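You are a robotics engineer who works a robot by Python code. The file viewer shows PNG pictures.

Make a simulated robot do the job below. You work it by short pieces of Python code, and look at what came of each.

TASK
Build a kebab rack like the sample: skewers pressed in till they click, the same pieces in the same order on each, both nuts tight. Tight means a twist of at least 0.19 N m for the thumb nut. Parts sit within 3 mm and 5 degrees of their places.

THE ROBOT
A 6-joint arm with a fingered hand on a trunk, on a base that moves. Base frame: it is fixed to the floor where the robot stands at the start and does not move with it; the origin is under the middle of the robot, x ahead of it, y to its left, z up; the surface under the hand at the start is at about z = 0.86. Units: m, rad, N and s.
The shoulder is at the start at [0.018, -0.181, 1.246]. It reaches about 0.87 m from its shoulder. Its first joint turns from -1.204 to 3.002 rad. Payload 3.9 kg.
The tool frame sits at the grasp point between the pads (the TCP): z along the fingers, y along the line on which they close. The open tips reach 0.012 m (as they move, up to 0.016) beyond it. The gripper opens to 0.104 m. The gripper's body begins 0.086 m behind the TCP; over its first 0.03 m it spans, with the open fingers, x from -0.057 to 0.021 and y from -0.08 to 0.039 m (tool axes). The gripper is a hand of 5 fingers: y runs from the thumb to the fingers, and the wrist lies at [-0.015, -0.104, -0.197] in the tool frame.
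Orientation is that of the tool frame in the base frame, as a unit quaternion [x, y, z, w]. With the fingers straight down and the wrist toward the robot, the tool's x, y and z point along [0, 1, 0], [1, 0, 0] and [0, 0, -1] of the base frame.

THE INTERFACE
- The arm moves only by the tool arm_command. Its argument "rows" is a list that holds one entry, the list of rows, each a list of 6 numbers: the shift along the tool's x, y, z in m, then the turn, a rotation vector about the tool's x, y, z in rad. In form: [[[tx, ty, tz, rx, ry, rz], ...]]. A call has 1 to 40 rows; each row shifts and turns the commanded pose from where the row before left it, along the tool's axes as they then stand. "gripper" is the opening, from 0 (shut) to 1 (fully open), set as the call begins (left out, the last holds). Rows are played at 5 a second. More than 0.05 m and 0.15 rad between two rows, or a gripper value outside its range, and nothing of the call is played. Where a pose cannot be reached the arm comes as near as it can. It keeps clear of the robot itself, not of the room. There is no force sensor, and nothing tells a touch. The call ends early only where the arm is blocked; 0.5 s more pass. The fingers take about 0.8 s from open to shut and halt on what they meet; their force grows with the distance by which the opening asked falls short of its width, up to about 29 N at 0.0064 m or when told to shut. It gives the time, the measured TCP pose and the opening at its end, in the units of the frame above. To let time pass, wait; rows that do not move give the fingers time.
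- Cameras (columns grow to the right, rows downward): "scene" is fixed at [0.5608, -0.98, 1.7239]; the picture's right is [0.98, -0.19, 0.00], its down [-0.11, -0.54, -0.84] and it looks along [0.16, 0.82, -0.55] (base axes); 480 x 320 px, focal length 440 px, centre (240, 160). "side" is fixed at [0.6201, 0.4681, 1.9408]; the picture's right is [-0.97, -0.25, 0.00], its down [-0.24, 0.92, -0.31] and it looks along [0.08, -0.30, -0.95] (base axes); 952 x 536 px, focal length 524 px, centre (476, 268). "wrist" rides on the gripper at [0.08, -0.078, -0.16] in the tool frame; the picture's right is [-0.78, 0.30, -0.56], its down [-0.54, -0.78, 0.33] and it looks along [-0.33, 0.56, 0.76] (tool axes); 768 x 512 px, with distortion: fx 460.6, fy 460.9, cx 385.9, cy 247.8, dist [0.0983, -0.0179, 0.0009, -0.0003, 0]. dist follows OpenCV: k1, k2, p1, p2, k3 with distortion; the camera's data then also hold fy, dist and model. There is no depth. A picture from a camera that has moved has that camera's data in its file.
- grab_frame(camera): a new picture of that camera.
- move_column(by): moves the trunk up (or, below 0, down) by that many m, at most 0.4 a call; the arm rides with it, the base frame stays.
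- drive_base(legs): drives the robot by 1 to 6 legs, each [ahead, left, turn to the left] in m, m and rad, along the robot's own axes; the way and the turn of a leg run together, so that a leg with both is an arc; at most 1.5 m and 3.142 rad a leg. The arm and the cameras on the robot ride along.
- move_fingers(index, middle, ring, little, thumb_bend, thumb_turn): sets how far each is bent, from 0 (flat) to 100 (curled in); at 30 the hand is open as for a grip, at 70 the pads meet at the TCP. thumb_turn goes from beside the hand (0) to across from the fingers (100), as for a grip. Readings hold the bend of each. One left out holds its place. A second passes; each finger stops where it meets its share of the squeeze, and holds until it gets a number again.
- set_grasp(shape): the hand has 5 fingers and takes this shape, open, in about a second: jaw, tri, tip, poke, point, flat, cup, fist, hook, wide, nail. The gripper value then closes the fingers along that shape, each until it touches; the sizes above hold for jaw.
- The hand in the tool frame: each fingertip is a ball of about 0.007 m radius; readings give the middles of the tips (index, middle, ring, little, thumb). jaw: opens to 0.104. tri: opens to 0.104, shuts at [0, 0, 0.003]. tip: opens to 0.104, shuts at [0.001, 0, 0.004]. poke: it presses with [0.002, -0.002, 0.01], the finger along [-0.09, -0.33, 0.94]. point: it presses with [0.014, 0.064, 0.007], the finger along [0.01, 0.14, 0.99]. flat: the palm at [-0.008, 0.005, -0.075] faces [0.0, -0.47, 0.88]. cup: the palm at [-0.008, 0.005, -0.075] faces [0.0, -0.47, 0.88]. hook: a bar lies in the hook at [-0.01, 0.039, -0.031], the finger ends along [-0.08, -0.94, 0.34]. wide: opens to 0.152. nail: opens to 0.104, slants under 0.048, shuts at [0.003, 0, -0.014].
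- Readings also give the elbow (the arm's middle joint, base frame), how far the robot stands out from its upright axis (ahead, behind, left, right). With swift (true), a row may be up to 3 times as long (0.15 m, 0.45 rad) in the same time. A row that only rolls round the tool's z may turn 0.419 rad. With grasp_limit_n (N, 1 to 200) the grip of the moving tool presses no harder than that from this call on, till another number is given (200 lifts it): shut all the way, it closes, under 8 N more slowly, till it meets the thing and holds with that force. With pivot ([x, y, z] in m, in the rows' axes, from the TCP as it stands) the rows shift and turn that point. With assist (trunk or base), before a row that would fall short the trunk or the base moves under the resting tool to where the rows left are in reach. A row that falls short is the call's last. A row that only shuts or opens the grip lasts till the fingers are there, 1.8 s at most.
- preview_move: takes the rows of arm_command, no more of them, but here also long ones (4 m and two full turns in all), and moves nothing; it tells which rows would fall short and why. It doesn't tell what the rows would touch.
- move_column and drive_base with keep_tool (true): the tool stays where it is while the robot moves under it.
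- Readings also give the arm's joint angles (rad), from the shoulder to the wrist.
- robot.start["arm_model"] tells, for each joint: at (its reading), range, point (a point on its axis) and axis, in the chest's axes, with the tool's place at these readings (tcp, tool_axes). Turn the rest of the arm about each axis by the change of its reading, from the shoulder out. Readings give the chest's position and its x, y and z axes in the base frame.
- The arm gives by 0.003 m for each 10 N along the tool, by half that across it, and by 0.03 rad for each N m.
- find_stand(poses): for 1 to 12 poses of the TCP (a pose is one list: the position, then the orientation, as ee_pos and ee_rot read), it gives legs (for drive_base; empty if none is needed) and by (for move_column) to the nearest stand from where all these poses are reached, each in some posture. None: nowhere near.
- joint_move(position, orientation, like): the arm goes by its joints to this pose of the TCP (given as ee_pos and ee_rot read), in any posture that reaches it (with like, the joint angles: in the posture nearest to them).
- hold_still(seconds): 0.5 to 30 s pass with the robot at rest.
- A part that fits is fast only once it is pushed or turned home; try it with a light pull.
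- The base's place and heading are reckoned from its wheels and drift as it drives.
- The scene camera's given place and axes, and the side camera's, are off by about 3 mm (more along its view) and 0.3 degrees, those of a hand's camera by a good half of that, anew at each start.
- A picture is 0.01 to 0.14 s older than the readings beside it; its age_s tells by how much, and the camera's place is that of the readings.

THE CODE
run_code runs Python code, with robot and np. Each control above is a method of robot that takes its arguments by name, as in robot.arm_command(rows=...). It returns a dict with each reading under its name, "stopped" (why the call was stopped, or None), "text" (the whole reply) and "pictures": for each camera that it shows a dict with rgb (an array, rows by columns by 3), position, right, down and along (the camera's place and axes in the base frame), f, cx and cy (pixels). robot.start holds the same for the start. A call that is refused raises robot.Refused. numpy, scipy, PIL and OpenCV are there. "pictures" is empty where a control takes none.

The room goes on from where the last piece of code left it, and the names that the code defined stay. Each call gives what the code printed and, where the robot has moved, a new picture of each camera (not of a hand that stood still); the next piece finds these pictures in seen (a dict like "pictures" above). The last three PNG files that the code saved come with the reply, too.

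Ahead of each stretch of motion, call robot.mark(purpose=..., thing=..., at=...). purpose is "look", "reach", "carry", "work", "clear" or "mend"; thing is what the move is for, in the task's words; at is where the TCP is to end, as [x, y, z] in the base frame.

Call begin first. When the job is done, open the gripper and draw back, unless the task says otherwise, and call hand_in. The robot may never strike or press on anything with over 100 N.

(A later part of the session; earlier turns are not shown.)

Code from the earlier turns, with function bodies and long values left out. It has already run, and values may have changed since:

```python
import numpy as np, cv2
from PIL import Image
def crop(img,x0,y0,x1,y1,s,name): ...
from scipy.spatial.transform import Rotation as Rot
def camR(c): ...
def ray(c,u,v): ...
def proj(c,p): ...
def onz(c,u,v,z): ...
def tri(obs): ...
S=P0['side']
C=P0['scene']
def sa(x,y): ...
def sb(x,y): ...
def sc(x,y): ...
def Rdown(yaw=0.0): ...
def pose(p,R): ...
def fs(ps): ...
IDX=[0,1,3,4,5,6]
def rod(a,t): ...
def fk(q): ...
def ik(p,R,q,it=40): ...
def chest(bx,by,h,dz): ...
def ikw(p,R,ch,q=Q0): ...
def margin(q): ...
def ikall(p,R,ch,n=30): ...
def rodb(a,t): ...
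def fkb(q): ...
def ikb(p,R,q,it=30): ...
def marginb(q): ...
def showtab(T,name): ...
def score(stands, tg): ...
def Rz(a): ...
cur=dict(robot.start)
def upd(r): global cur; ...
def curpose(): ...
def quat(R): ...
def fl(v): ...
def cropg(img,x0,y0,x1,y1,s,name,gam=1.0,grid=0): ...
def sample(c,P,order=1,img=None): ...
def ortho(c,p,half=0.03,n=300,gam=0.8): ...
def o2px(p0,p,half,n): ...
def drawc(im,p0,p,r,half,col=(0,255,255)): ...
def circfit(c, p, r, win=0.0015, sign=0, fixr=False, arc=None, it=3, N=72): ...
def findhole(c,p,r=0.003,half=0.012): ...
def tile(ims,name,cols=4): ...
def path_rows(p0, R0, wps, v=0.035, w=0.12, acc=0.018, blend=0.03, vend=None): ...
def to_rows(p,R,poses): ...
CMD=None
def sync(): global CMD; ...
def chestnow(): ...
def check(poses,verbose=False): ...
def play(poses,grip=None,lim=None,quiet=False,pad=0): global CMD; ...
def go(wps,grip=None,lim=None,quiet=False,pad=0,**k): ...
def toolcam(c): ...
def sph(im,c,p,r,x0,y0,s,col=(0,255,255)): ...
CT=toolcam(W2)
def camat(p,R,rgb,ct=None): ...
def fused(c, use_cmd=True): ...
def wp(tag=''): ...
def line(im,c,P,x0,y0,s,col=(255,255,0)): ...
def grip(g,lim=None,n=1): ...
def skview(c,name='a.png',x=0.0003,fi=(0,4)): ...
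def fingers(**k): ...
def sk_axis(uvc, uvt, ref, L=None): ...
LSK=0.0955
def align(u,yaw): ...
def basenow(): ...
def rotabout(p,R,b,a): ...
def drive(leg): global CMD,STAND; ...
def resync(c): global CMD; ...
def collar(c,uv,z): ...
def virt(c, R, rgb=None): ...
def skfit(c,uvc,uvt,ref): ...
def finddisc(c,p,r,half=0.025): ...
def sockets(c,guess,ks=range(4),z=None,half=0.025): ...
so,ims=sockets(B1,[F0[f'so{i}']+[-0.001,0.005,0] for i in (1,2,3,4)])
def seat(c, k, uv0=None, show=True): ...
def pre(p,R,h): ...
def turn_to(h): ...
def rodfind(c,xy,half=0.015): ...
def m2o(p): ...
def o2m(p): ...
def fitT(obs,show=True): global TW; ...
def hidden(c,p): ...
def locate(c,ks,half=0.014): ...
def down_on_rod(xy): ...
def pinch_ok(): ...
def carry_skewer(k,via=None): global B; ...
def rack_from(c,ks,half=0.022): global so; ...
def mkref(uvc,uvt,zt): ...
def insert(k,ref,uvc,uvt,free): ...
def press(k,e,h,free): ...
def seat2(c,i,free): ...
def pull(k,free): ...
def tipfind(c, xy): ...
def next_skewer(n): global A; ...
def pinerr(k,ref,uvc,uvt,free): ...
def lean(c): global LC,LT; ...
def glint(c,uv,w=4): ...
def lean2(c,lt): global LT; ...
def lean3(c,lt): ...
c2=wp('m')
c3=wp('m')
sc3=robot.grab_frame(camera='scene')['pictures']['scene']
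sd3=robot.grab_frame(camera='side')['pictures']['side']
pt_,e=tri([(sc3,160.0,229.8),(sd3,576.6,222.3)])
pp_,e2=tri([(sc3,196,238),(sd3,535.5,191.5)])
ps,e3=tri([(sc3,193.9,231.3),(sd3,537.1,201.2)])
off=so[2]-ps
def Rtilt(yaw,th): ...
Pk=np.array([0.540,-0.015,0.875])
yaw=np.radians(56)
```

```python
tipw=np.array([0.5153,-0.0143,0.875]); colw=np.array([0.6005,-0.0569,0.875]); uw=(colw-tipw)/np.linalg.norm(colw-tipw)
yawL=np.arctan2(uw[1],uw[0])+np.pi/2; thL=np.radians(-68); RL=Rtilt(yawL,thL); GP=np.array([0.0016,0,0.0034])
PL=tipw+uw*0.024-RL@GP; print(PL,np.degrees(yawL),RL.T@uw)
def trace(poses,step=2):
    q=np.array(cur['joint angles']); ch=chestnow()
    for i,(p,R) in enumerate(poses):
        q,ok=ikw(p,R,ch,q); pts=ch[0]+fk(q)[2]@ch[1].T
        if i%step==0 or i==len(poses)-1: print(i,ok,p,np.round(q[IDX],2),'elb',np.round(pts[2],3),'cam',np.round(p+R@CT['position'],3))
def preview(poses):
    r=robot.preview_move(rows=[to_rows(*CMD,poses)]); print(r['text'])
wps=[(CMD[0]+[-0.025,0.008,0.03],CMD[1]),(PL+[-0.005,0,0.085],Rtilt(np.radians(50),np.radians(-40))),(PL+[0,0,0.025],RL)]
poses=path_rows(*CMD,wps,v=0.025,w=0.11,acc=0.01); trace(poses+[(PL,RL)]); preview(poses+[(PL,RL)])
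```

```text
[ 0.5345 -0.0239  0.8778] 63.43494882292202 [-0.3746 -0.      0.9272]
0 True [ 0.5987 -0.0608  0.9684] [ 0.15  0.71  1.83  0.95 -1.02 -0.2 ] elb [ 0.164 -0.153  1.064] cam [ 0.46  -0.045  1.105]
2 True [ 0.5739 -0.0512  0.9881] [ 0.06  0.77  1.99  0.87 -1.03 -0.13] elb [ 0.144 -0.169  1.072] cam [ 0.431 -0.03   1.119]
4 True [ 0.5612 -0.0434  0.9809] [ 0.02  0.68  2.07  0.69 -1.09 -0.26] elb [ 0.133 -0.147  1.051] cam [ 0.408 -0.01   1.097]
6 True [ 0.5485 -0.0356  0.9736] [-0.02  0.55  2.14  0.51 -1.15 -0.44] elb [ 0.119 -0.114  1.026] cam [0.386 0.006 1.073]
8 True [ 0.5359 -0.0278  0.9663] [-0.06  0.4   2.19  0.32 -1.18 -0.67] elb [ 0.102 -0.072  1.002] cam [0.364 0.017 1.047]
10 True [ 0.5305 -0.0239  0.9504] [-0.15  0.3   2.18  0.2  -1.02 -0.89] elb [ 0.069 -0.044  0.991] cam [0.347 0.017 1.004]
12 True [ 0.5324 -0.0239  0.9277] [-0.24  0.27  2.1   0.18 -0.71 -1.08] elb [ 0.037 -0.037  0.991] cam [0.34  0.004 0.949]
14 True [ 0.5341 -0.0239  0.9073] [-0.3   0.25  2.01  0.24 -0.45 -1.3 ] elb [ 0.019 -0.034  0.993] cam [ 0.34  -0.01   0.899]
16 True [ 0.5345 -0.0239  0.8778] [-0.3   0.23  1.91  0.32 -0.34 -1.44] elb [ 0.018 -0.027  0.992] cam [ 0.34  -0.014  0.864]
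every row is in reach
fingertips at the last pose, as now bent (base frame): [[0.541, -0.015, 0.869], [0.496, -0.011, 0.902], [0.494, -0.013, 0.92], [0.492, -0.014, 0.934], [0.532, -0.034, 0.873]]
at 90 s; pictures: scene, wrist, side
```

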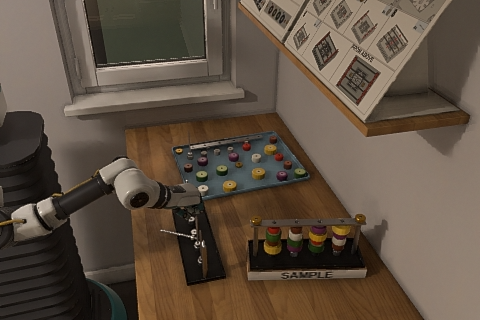

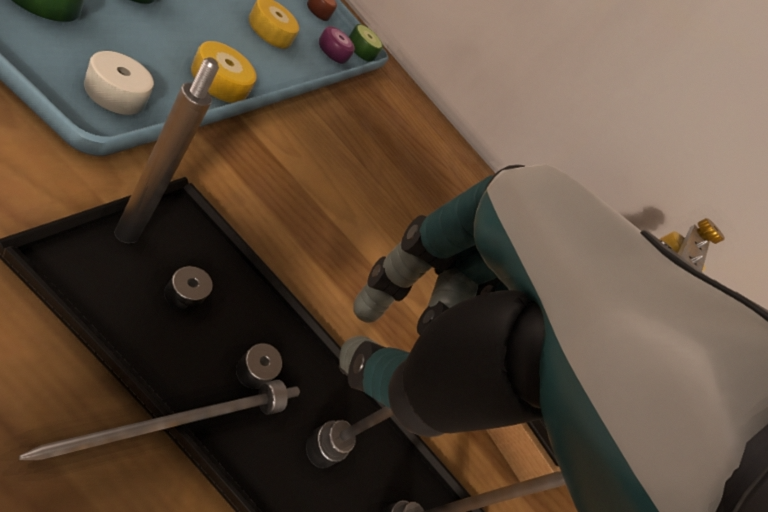

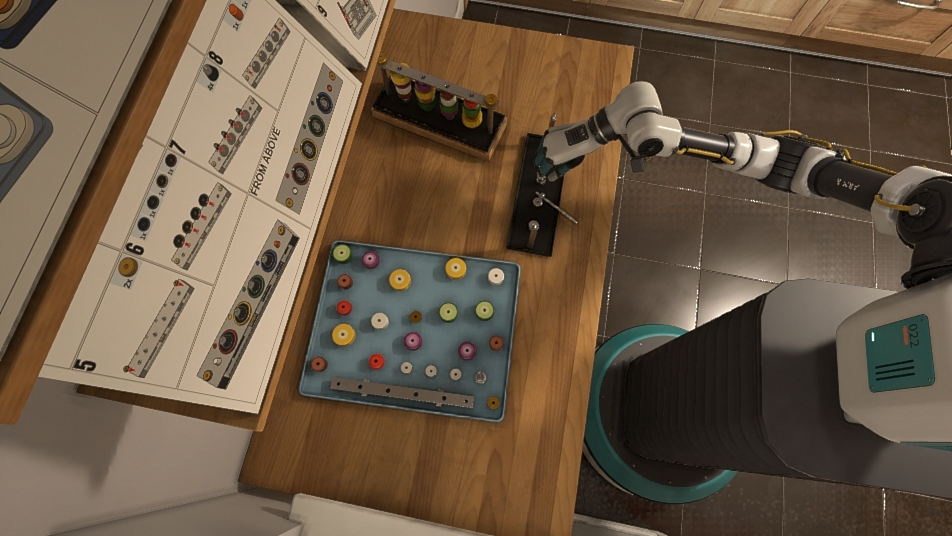

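```python
robot.mark(purpose='mend',thing='skewer',at=fl(PL))
play(poses,grip=0.15,lim=5); print(cur['fingertips'],cur['shape'],cur['joint angles'])
L1=wp('low'); im=cropg(L1['rgb'],240,230,460,390,5,None,0.7,10)
line(im,L1,[tipw+(colw-tipw)*t for t in np.linspace(0,1,10)],240,230,5); Image.fromarray(im).save('a.png')
```

```text
t=94.3 n=16 pos [ 0.5342 -0.0235  0.9004] err mm [-0.3  0.4 -2.4] rot mrad [-4.  5. -5.] w 0.0164 marg 0.32
[[0.0008, 0.015, 0.0044], [-0.0088, -0.0039, -0.0475], [-0.0259, -0.0074, -0.0548], [-0.037, -0.0078, -0.0606], [0.0, -0.016, 0.003]] tip [-0.305, 0.241, 0.0, 1.988, 0.255, -0.405, -1.361]
at 94 s; pictures: scene, wrist, side, a.png
```

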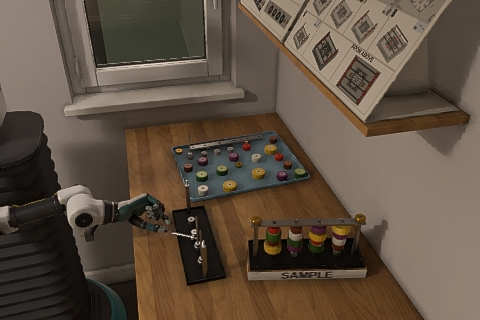

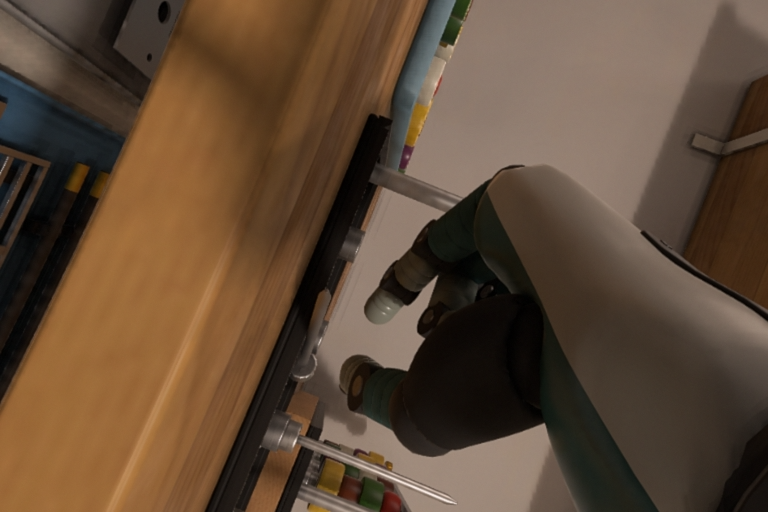

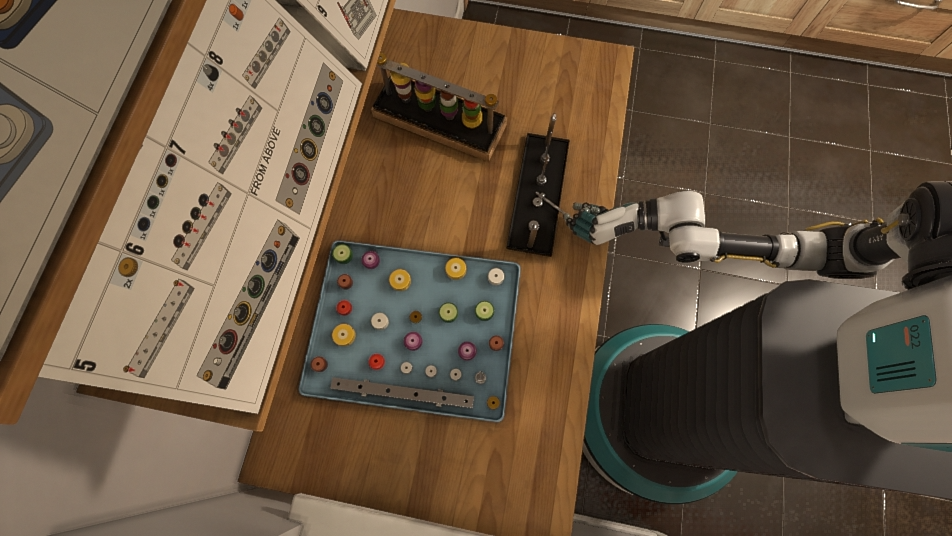

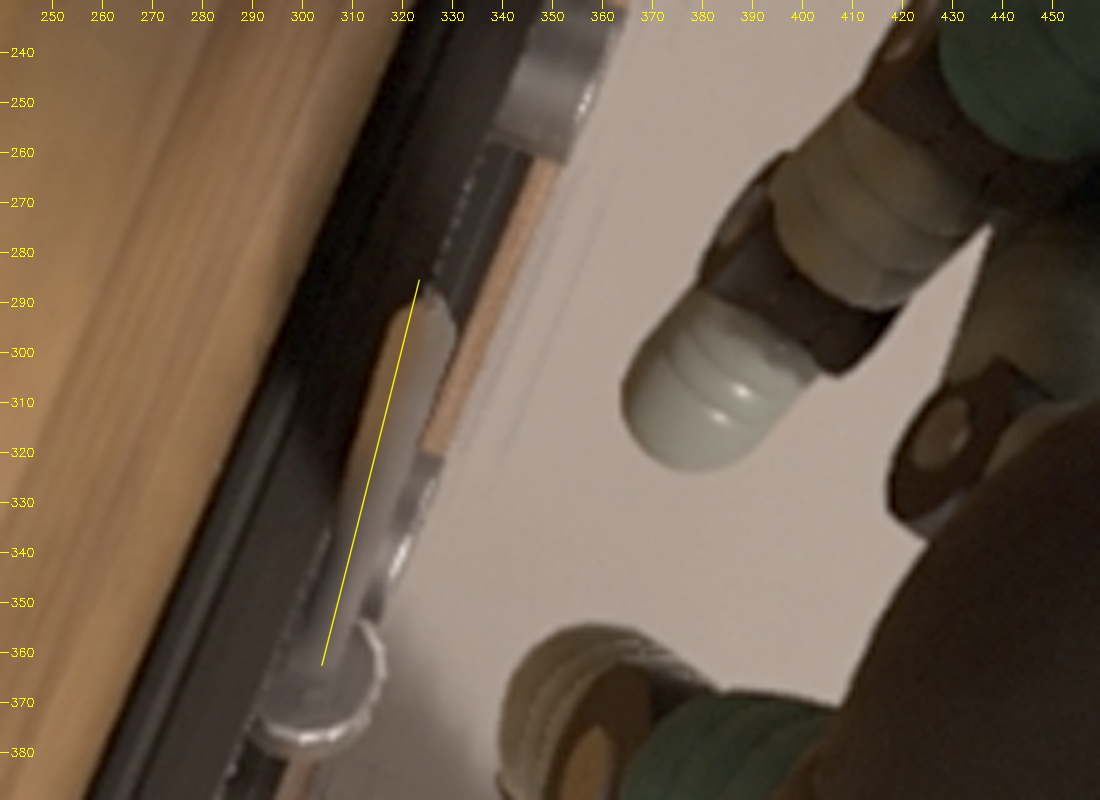

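```python
def onplane(c,uv,p0,n):
    o,d=ray(c,*uv); return o+d*np.dot(p0-o,n)/np.dot(d,n)
t_=onplane(L1,(325.7,287.8),tipw,uw); c_=onplane(L1,(302.5,365.5),colw,uw); print(t_,c_,L1['ee'][0]-CMD[0])
P=t_+(c_-t_)*0.024/0.0953; p,R=L1['ee']; d=P-(p+R@GP); print('move',d)
go([(CMD[0]+[d[0],d[1],d[2]+0.012],CMD[1]),(CMD[0]+d,CMD[1])],v=0.007,acc=0.004,blend=0.004)
L2=wp('low'); im=cropg(L2['rgb'],320,270,440,410,6,None,0.7,10)
ut=np.array([-0.375,0,0.927]); line(im,CT,[GP+ut*t for t in np.linspace(-0.024,0.071,10)],320,270,6); sph(im,CT,GP,0.0025,320,270,6); Image.fromarray(im).save('a.png'); print(cur['fingertips'])
```

```text
[ 0.5151 -0.0148  0.8762] [ 0.5997 -0.0584  0.8749] [ 0.     -0.0004 -0.0011]
move [-0.0004 -0.0004 -0.023 ]
t=95.6 n=5 pos [ 0.5339 -0.024   0.8786] err mm [-0.2  0.3 -1.1] rot mrad [-4.  5. -5.] w 0.0164 marg 0.54
[[0.0008, 0.015, 0.0044], [-0.0088, -0.0039, -0.0475], [-0.0259, -0.0074, -0.0548], [-0.037, -0.0078, -0.0606], [0.0, -0.016, 0.003]]
at 96 s; pictures: scene, wrist, side, a.png
```

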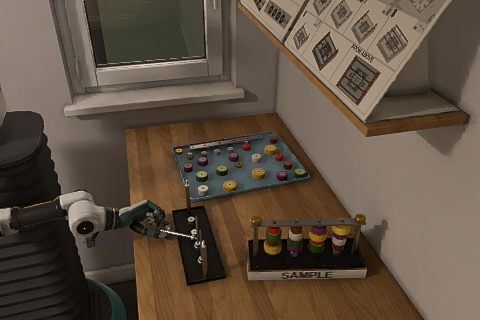

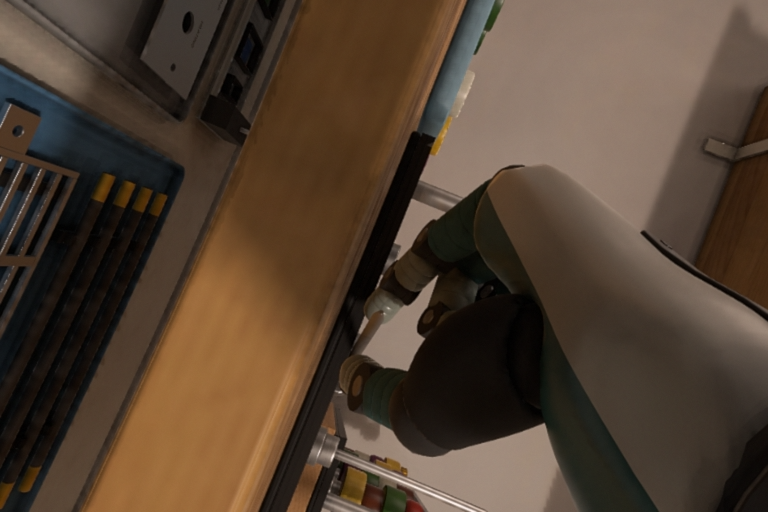

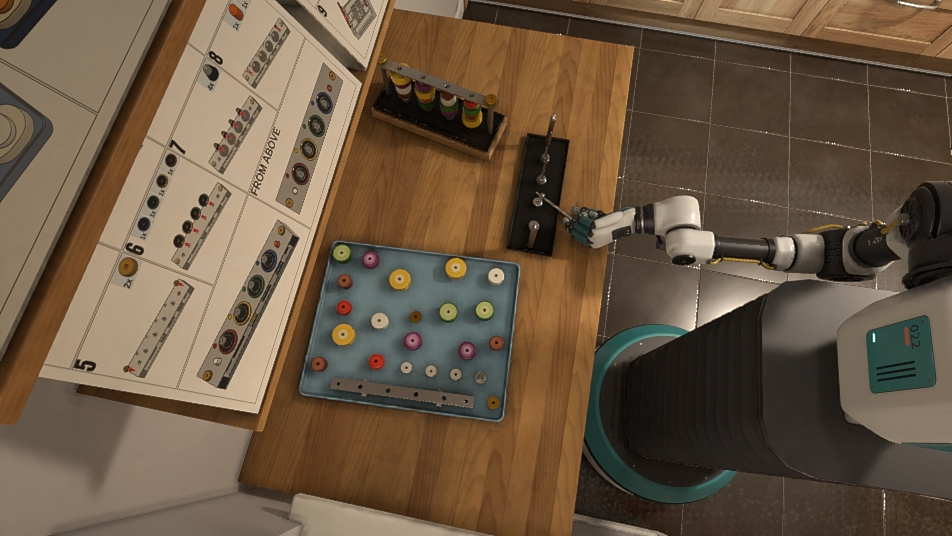

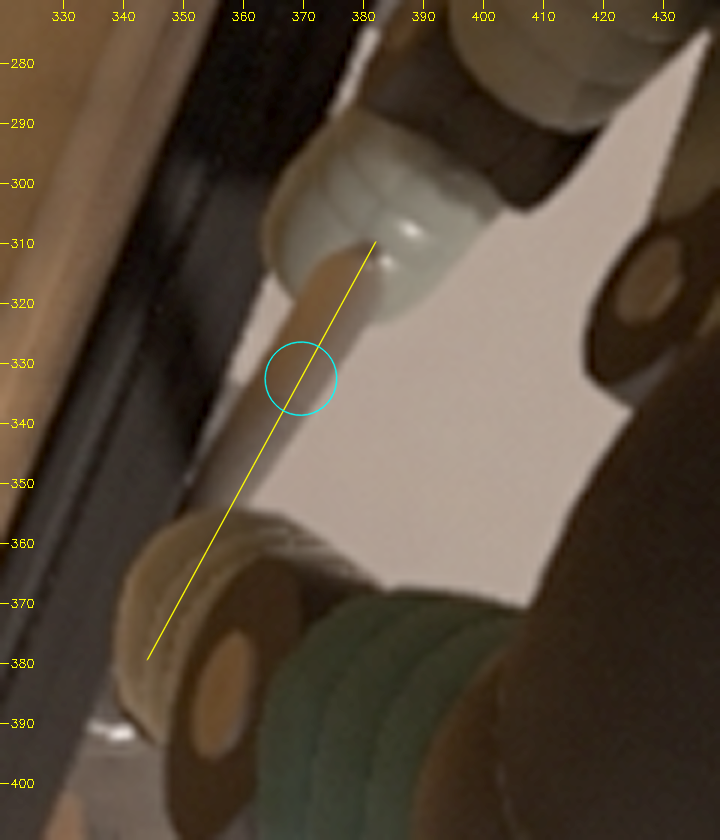

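```python
fingers(index=73,thumb_bend=73); L3=wp('low'); ims=[cropg(L3['rgb'],300,280,430,420,5,None,0.7,10)]
if pinch_ok():
    go([(CMD[0]+[0,0,0.012],CMD[1])],v=0.004,acc=0.002); print(cur['fingertips'])
    L4=wp('low'); ims.append(cropg(L4['rgb'],300,280,430,420,5,None,0.7,10))
tile(ims,'a.png',2)
```

```text
t 96.9 w 0.001 [70.0, 93.0, 95.0, 96.0, 71.0, 100.0] [0.0043, 0.0084, 0.0026] [-0.0088, -0.0039, -0.0475] [0.0007, -0.007, 0.0026]
t=98.4 n=5 pos [ 0.534  -0.0251  0.89  ] err mm [-0.1 -0.8 -1.7] rot mrad [-4.  5. -5.] w 0.0009 marg 0.56
[[0.0048, 0.0103, 0.0041], [-0.0088, -0.0039, -0.0475], [-0.0259, -0.0074, -0.0548], [-0.037, -0.0078, -0.0606], [0.0002, -0.0052, 0.0021]]
at 98 s; pictures: scene, wrist, side, a.png
```

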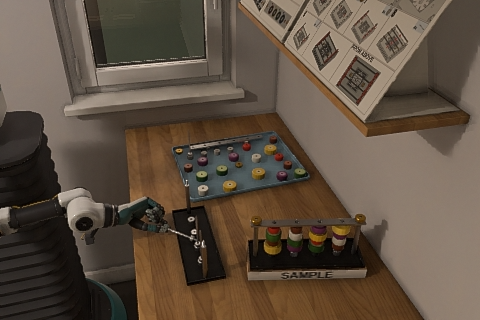

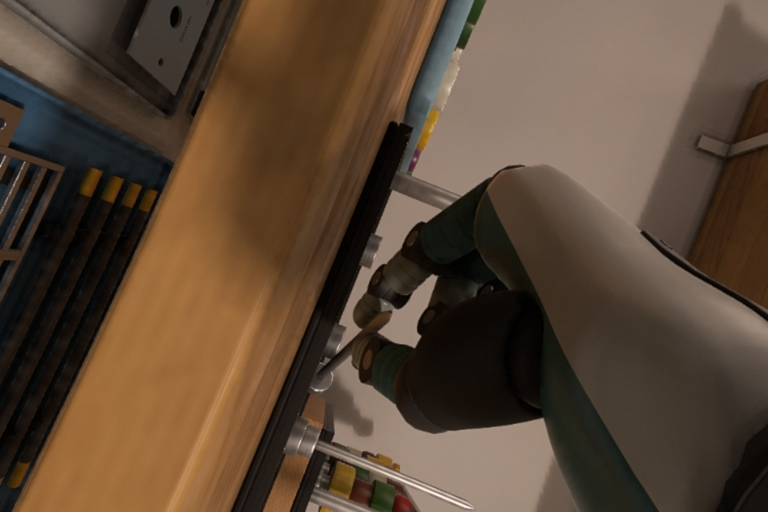

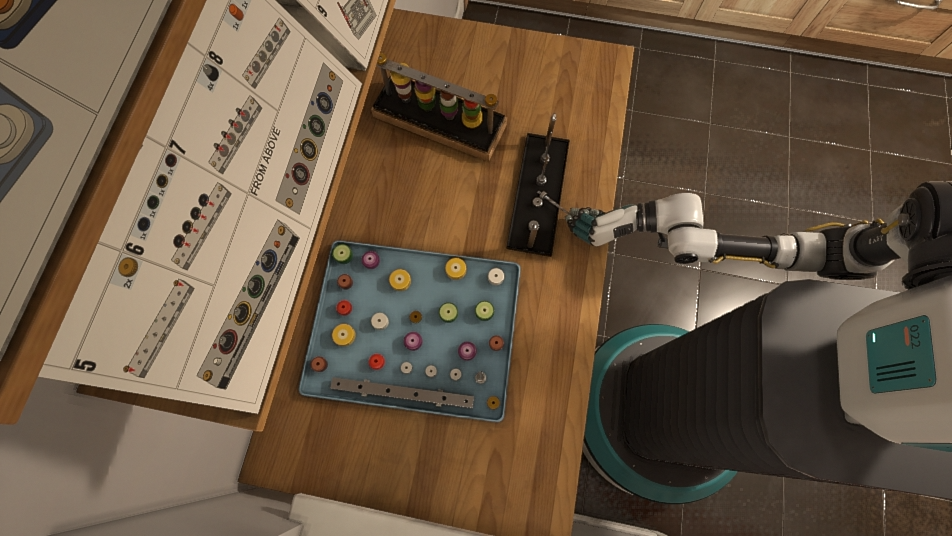

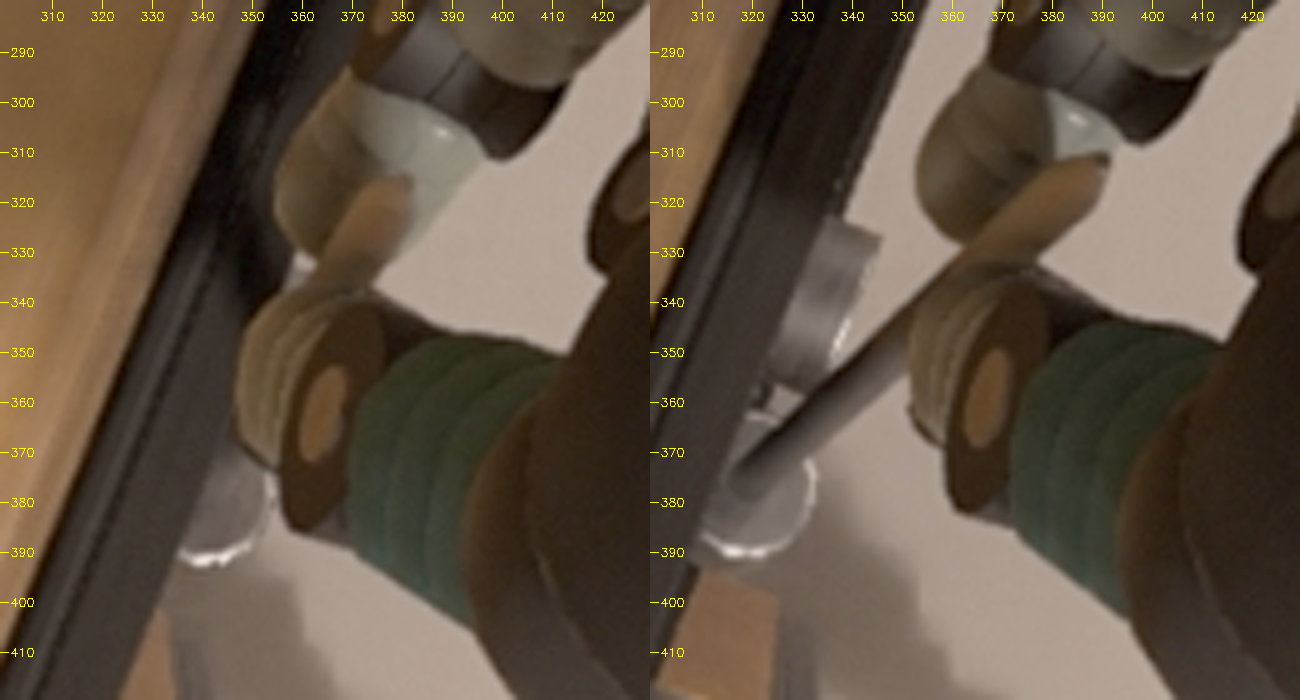

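```python
foot=np.array([0.6165,-0.065,0.870]); g0=CMD[0]+CMD[1]@GP; dv=g0-foot; r0=np.linalg.norm(dv); ph0=np.arcsin(dv[2]/r0); hz=dv*[1,1,0]; hz/=np.linalg.norm(hz); print(r0,np.degrees(ph0),hz)
U_=np.array([-0.02,-0.125,0.992]); Rx_=Rdown(0).T@align(U_,0); rvx=Rot.from_matrix(Rx_).as_rotvec()
wps=[]
for t in np.linspace(0.125,1,8):
    ph=ph0+(np.radians(84)-ph0)*t; g=foot+(r0+0.002+0.010*t*t)*(hz*np.cos(ph)+np.array([0,0,np.sin(ph)]))
    R=Rtilt(yawL,thL*(1-t))@Rot.from_rotvec(rvx*t).as_matrix(); wps.append((g-R@GP,R))
Rt=align(U_,np.radians(27)); pend=so[2]+[0,0,0.045]-Rt@(GP+U_*0.0715)
wps.append((wps[-1][0]+[0,0.002,0.02],align(U_,np.radians(50)))); wps.append((pend,Rt))
poses=path_rows(*CMD,wps,v=0.012,w=0.085,acc=0.003,blend=0.01); trace(poses,4); print(len(poses))
play(poses,pad=3); print(cur['fingertips'])
B=wp('so'); cropg(B['rgb'],230,280,440,420,5,'a.png',0.7,10);
```

```text
0.09135525409774933 11.995177438235478 [-0.8965  0.443   0.    ]
0 True [ 0.5344 -0.0244  0.8938] [-0.3   0.25  1.96  0.3  -0.4  -1.38] elb [ 0.019 -0.034  0.995] cam [ 0.34  -0.015  0.883]
4 True [ 0.5419 -0.0283  0.9197] [-0.21  0.43  2.07  0.46 -0.75 -1.13] elb [ 0.056 -0.087  1.01 ] cam [ 0.35  -0.025  0.956]
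8 True [ 0.5605 -0.0376  0.947 ] [-0.01  0.65  2.02  0.85 -1.05 -0.95] elb [ 0.125 -0.141  1.046] cam [ 0.387 -0.05   1.036]
12 True [ 0.5865 -0.0506  0.9672] [ 0.3   0.68  1.73  1.18 -1.36 -0.92] elb [ 0.203 -0.141  1.073] cam [ 0.446 -0.085  1.098]
16 True [ 0.6081 -0.0603  0.9862] [ 0.51  0.65  1.5   1.23 -1.51 -0.8 ] elb [ 0.25  -0.127  1.093] cam [ 0.49  -0.099  1.137]
20 True [ 0.6097 -0.051   0.9969] [ 0.38  0.64  1.72  1.02 -1.36 -0.41] elb [ 0.223 -0.128  1.074] cam [ 0.485 -0.051  1.147]
24 True [ 0.6113 -0.0428  0.9976] [ 0.34  0.58  1.8   0.81 -1.34 -0.18] elb [ 0.215 -0.111  1.058] cam [ 0.49  -0.019  1.148]
25
t=104.8 n=28 pos [ 0.6124 -0.0449  0.9957] err mm [ 1.1 -2.1 -1.9] rot mrad [-2.  6.  4.] w 0.0008 marg 0.44
[[0.0048, 0.0103, 0.0041], [-0.0088, -0.0039, -0.0475], [-0.0259, -0.0074, -0.0548], [-0.037, -0.0078, -0.0606], [-0.0015, -0.0056, 0.0021]]
at 105 s; pictures: scene, wrist, side, a.png
```

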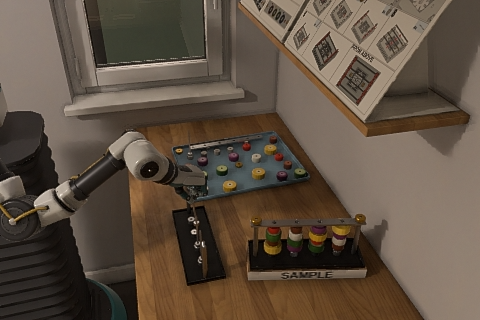

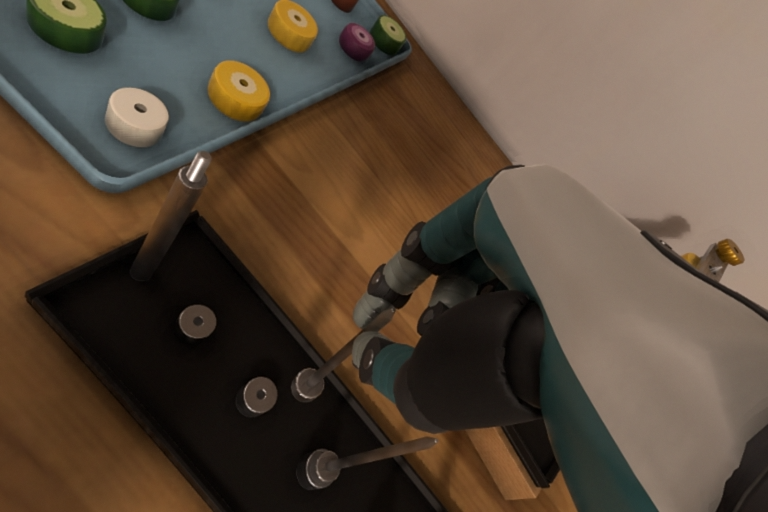

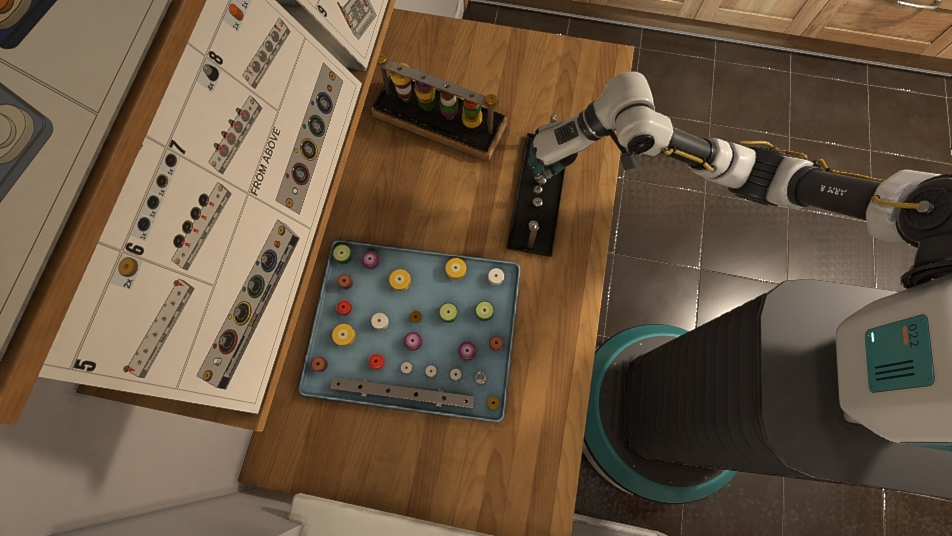

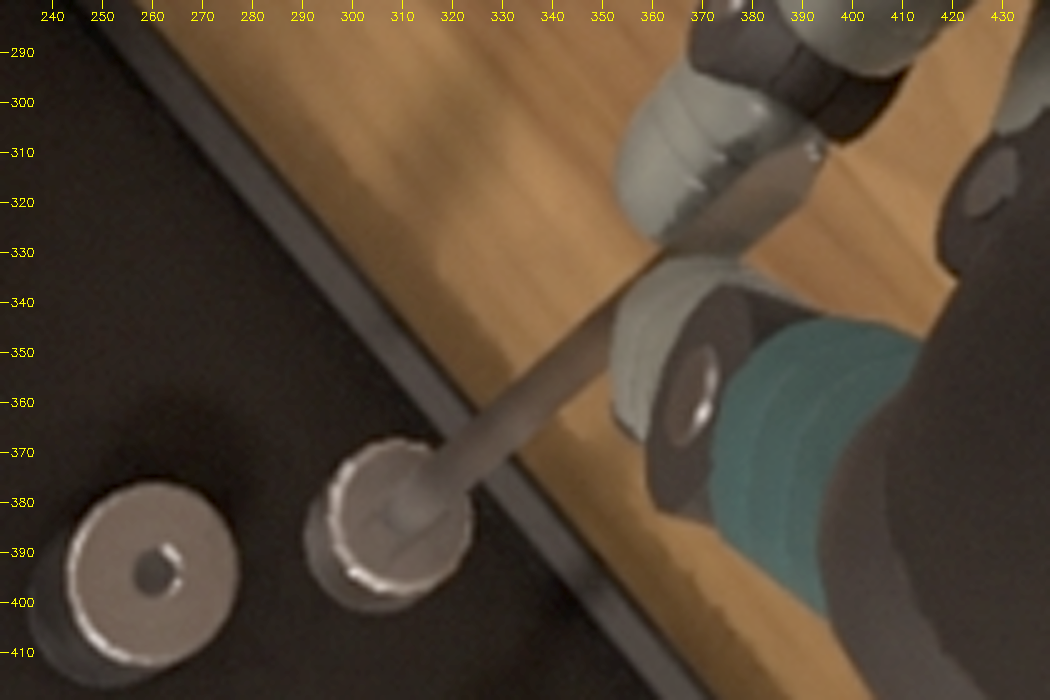

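```python
PIN=0.0182
def refat(dc): return (np.array([0,0,0.0034+dc]),np.array([0,0,0.0034+dc-LSK]))
for dc in [0.070,0.072,0.074,0.076]:
    cc,u,im=skfit(B,(309.5,383),(392,309.5),refat(dc))
```

```text
collar px [309.7329 382.6384] r 7.91 0.07 c [-0.0083 -0.0092  0.072 ] u [-0.1721 -0.1048  0.9795] pinch [ 0.0037 -0.0018  0.0034]
collar px [309.7345 382.6395] r 7.99 0.07 c [-0.0091 -0.0086  0.0739] u [-0.1693 -0.1104  0.9794] pinch [ 0.0031 -0.0006  0.0034]
collar px [309.7363 382.6402] r 8.06 0.07 c [-0.0098 -0.008   0.0759] u [-0.1664 -0.116   0.9792] pinch [0.0025 0.0006 0.0034]
collar px [309.7381 382.6405] r 8.14 0.06 c [-0.0106 -0.0074  0.0778] u [-0.1635 -0.1217  0.979 ] pinch [0.0019 0.0018 0.0034]
at 105 s; pictures: none, as the robot has not moved
```

```python
ref=refat(0.0732); UVT=np.array([392,309.5])
rack_from(B,[2,3],half=0.018)
cc,u,im=skfit(B,(309.7,382.6),UVT,ref)
Rt=align(u,np.radians(27)); bias=CMD[0]-B['ee'][0]
pt=so[2]+[0,0,PIN+0.005]-Rt@cc; print('skewer 2 tip in tool when seated',Rt.T@(np.r_[so[1][:2],0.981]-(pt-[0,0,0.019])))
go([(pt+bias,Rt)],v=0.008,w=0.05,acc=0.003,pad=2)
def pinerr(k,free):
    global cc,u,UVT
    c=wp('so_b'); s2,ims=sockets(c,so,ks=free,half=0)
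    UVT=glint(c,UVT,3)
    for _ in range(3):
        p0,t0,u,g=sk_axis(proj(CT,cc),UVT,ref); R=align(u,0); v=virt(CT,R,c['rgb']); pp,rr,e=circfit(v,R@p0,0.0080,0.0015,0); cc,_,u,g=sk_axis(proj(v,pp),UVT,ref)
    p,R=c['ee']; pin=p+R@(cc+u*PIN); er=s2[k-1]-pin; print('tip px',UVT,'collar px',proj(CT,cc),'r',round(rr*1000,2),round(e,2),'pin error mm',np.round(er*1000,2),'axis',R@u)
    im=cropg(c['rgb'],250,290,420,420,5,None,0.7,20); line(im,c,[pin,p+R@cc],250,290,5); line(im,c,[s2[k-1],s2[k-1]+[0,0,0.012]],250,290,5,(0,255,0)); Image.fromarray(im).save('a.png')
    return er
er=pinerr(3,[2,3])
```

```text
so 3 [ 0.611  -0.0414  0.8778] 10.2 0.04
so 4 [0.6069 0.0145 0.8778] 10.17 0.04
TW [-0.4 -0.1 10.5] {'so3': [-0.0, -0.0], 'so4': [0.0, 0.0]}
collar px [309.736  382.6396] r 8.03 0.07 c [-0.0095 -0.0082  0.0751] u [-0.1675 -0.1138  0.9793] pinch [0.0027 0.0001 0.0034]
skewer 2 tip in tool when seated [-0.0436 -0.018  -0.033 ]
t=106.2 n=7 pos [ 0.611  -0.0435  0.9774] err mm [-0.6  0.1 -0.6] rot mrad [ 0.  7. -2.] w 0.0008 marg 0.67
so 3 [ 0.6106 -0.0409  0.8778] 10.13 0.06
so 4 [0.6066 0.015  0.8778] 10.15 0.04
tip px [389.7093 308.7717] collar px [314.8579 383.9008] r 8.01 0.06 pin error mm [-1.66  2.37 -5.34] axis [ 0.0189 -0.0314 -0.9993]
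at 106 s; pictures: scene, wrist, side, a.png
```

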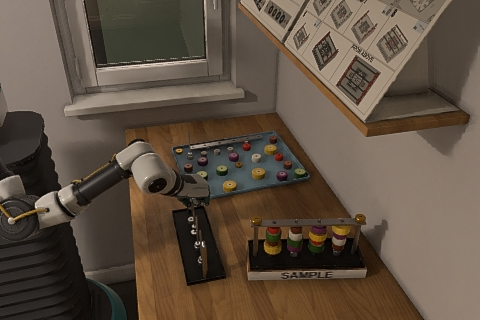

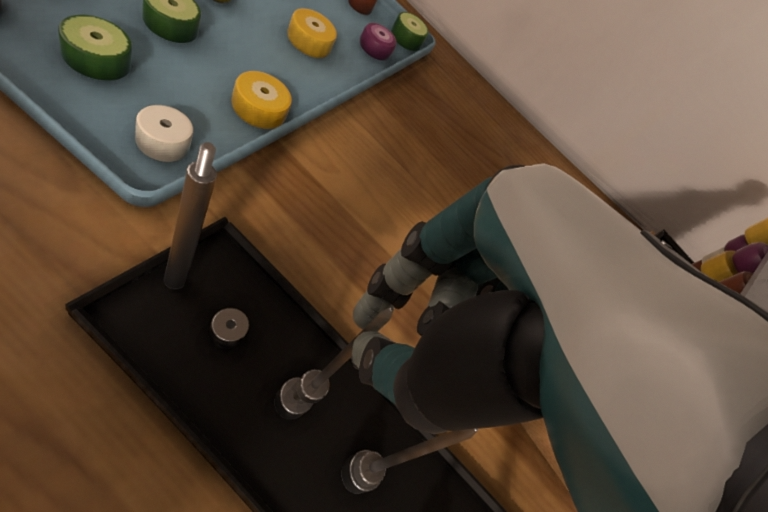

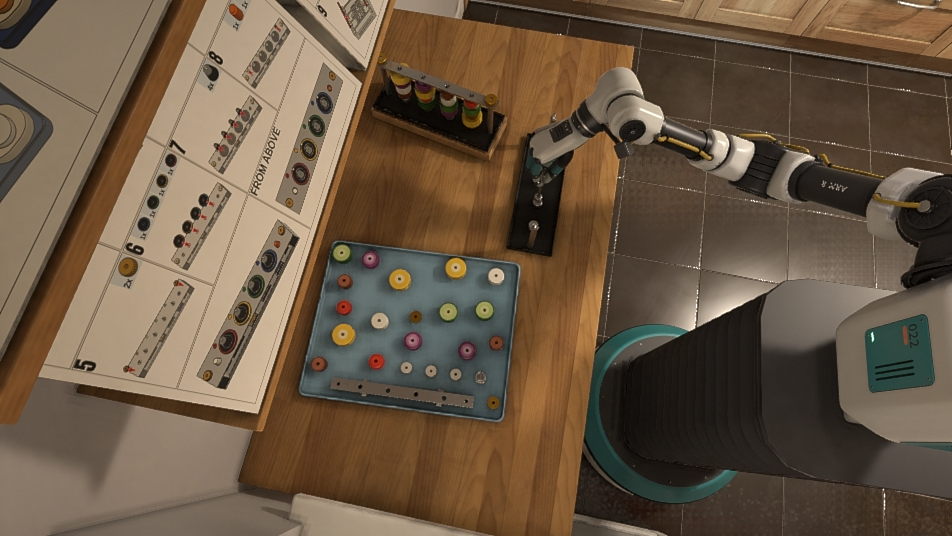

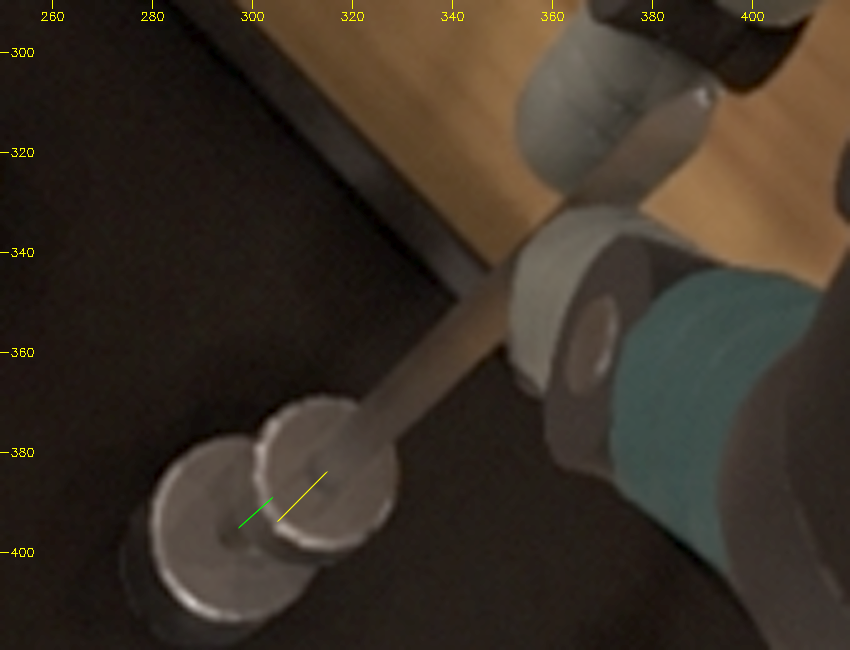

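```python
go([(CMD[0]+[er[0],er[1],er[2]+0.003],CMD[1])],v=0.0015,acc=0.001,pad=2); er=pinerr(3,[2,3])
```

```text
t=107.5 n=6 pos [ 0.6086 -0.041   0.9751] err mm [-1.3  0.3 -0.6] rot mrad [ 1.  5. -2.] w 0.0008 marg 0.69
so 3 [ 0.6102 -0.0408  0.8778] 10.13 0.05
so 4 [0.6062 0.0149 0.8778] 10.13 0.04
tip px [389.5517 309.5217] collar px [315.7432 382.5204] r 8.0 0.07 pin error mm [-1.17  0.18 -2.94] axis [ 0.0331 -0.0293 -0.999 ]
at 108 s; pictures: scene, wrist, side, a.png
```

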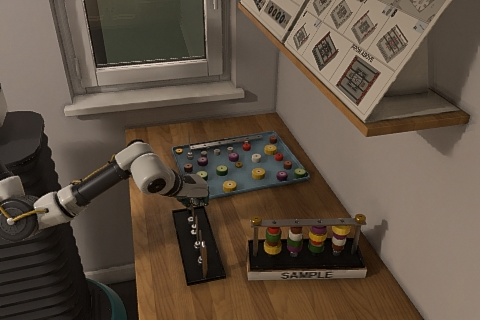

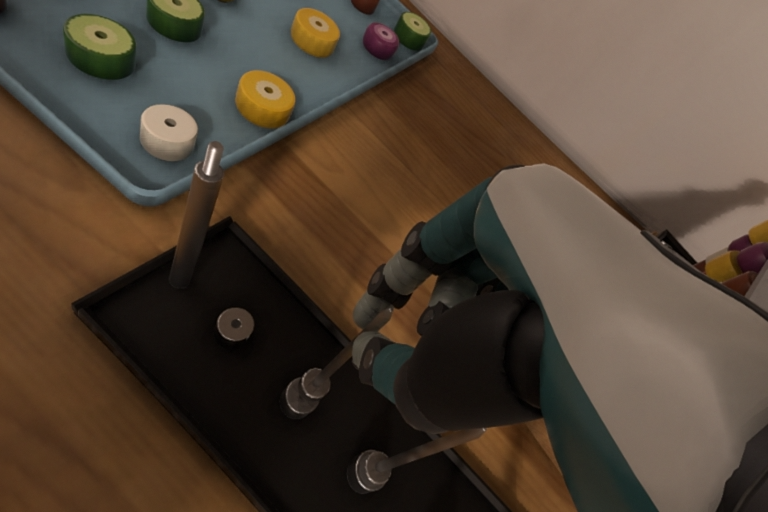

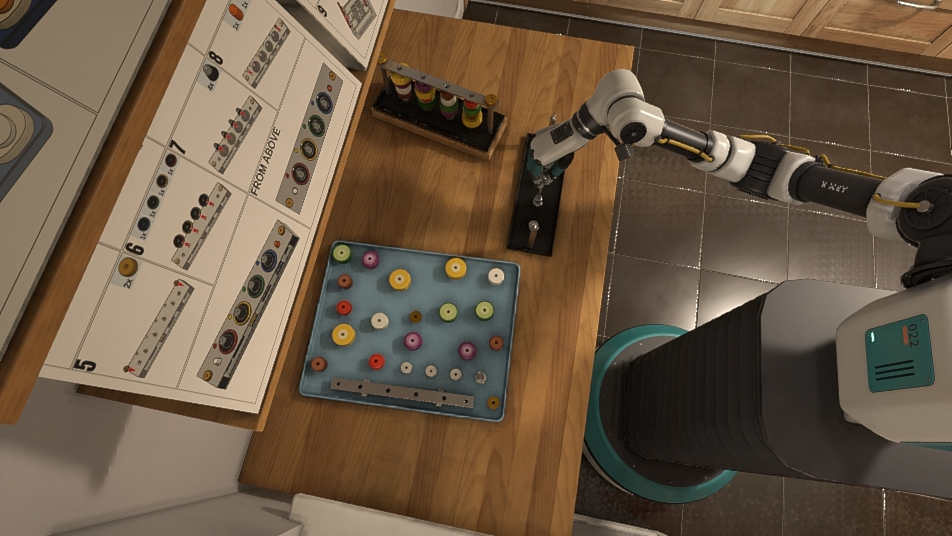

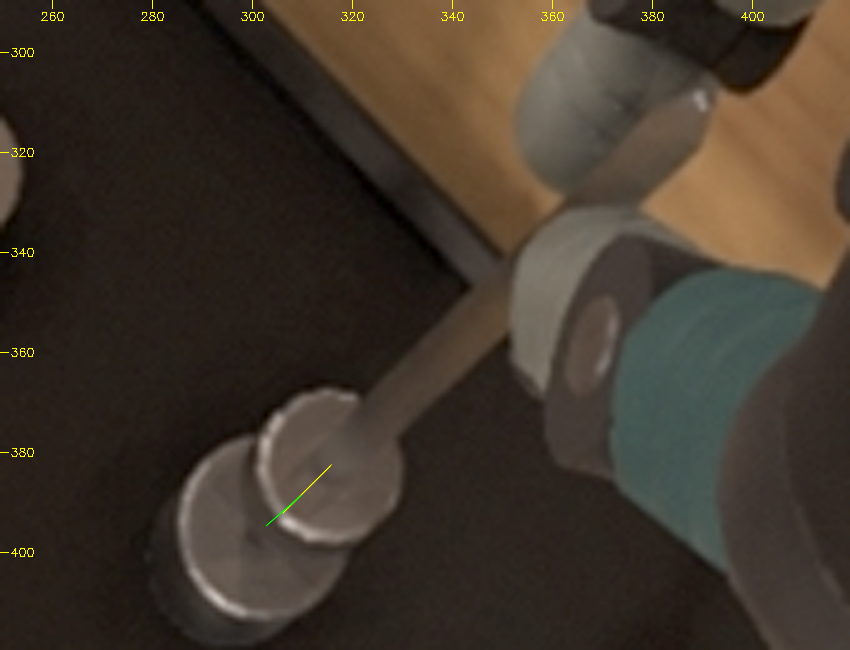

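```python
go([(CMD[0]+[er[0],er[1],er[2]+0.0016],CMD[1])],v=0.001,acc=0.0007,pad=2); er=pinerr(3,[2,3])
```

```text
t=108.6 n=5 pos [ 0.6081 -0.0432  0.9733] err mm [-0.7 -2.1 -1.1] rot mrad [ 1.  5. -2.] w 0.0008 marg 0.7
so 3 [ 0.6098 -0.0423  0.8778] 10.14 0.04
so 4 [0.6058 0.0134 0.8778] 10.11 0.04
tip px [389.4463 309.0267] collar px [317.542  381.8773] r 8.02 0.07 pin error mm [-1.52  0.16 -1.79] axis [ 0.0411 -0.0351 -0.9985]
at 109 s; pictures: scene, wrist, side, a.png
```

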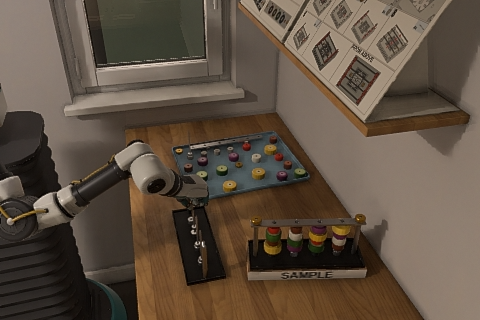

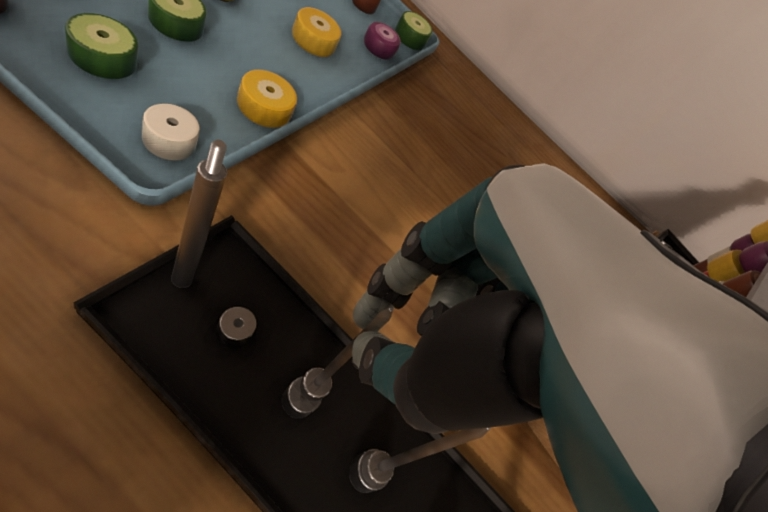

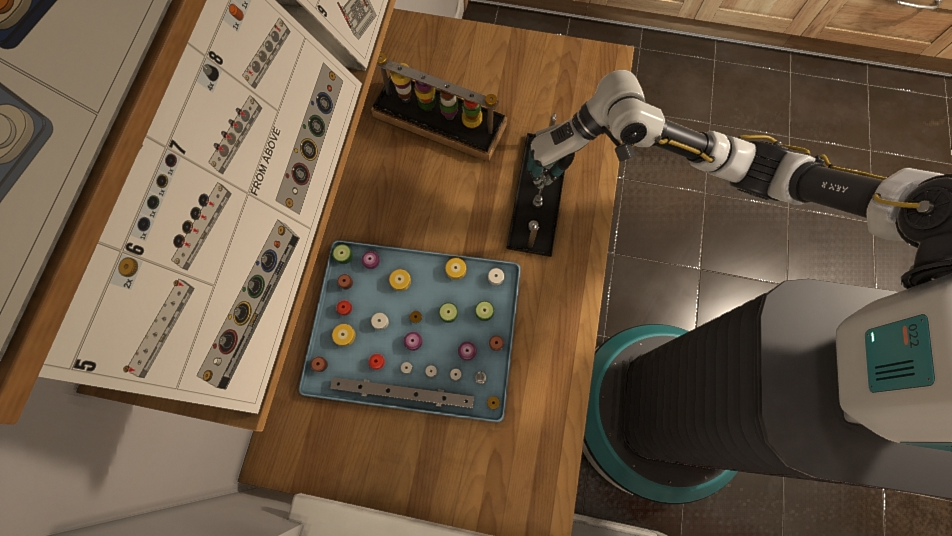

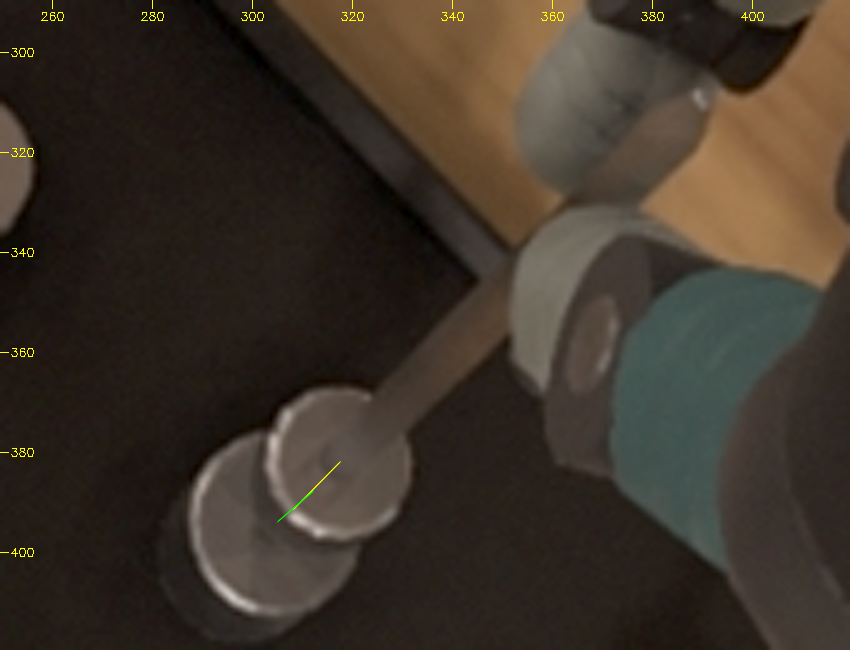

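```python
p0=CMD[0].copy(); d=np.array([er[0]-0.0004,er[1]+0.0003,0])
play([(p0+d*0.6,CMD[1]),(p0+d+[0,0,-0.0008],CMD[1]),(p0+d+[0,0,-0.0026],CMD[1]),(p0+d+[0,0,-0.0042],CMD[1])])
er=pinerr(3,[2,3]); print(cur['fingertips'])
```

```text
t=109.7 n=4 pos [ 0.6061 -0.0412  0.972 ] err mm [-0.8 -0.6  1.8] rot mrad [ 1. -0. -1.] w 0.0007 marg 0.7
so 3 [ 0.61   -0.0422  0.8778] 10.13 0.05
so 4 [0.606  0.0136 0.8778] 10.11 0.04
tip px [391.1153 306.3731] collar px [321.662  380.2226] r 8.08 0.06 pin error mm [-2.54  0.09  0.39] axis [ 0.0536 -0.0442 -0.9976]
[[0.0048, 0.0103, 0.0041], [-0.0088, -0.0039, -0.0475], [-0.0259, -0.0074, -0.0548], [-0.037, -0.0078, -0.0606], [-0.0002, -0.0045, 0.0008]]
at 110 s; pictures: scene, wrist, side, a.png
```

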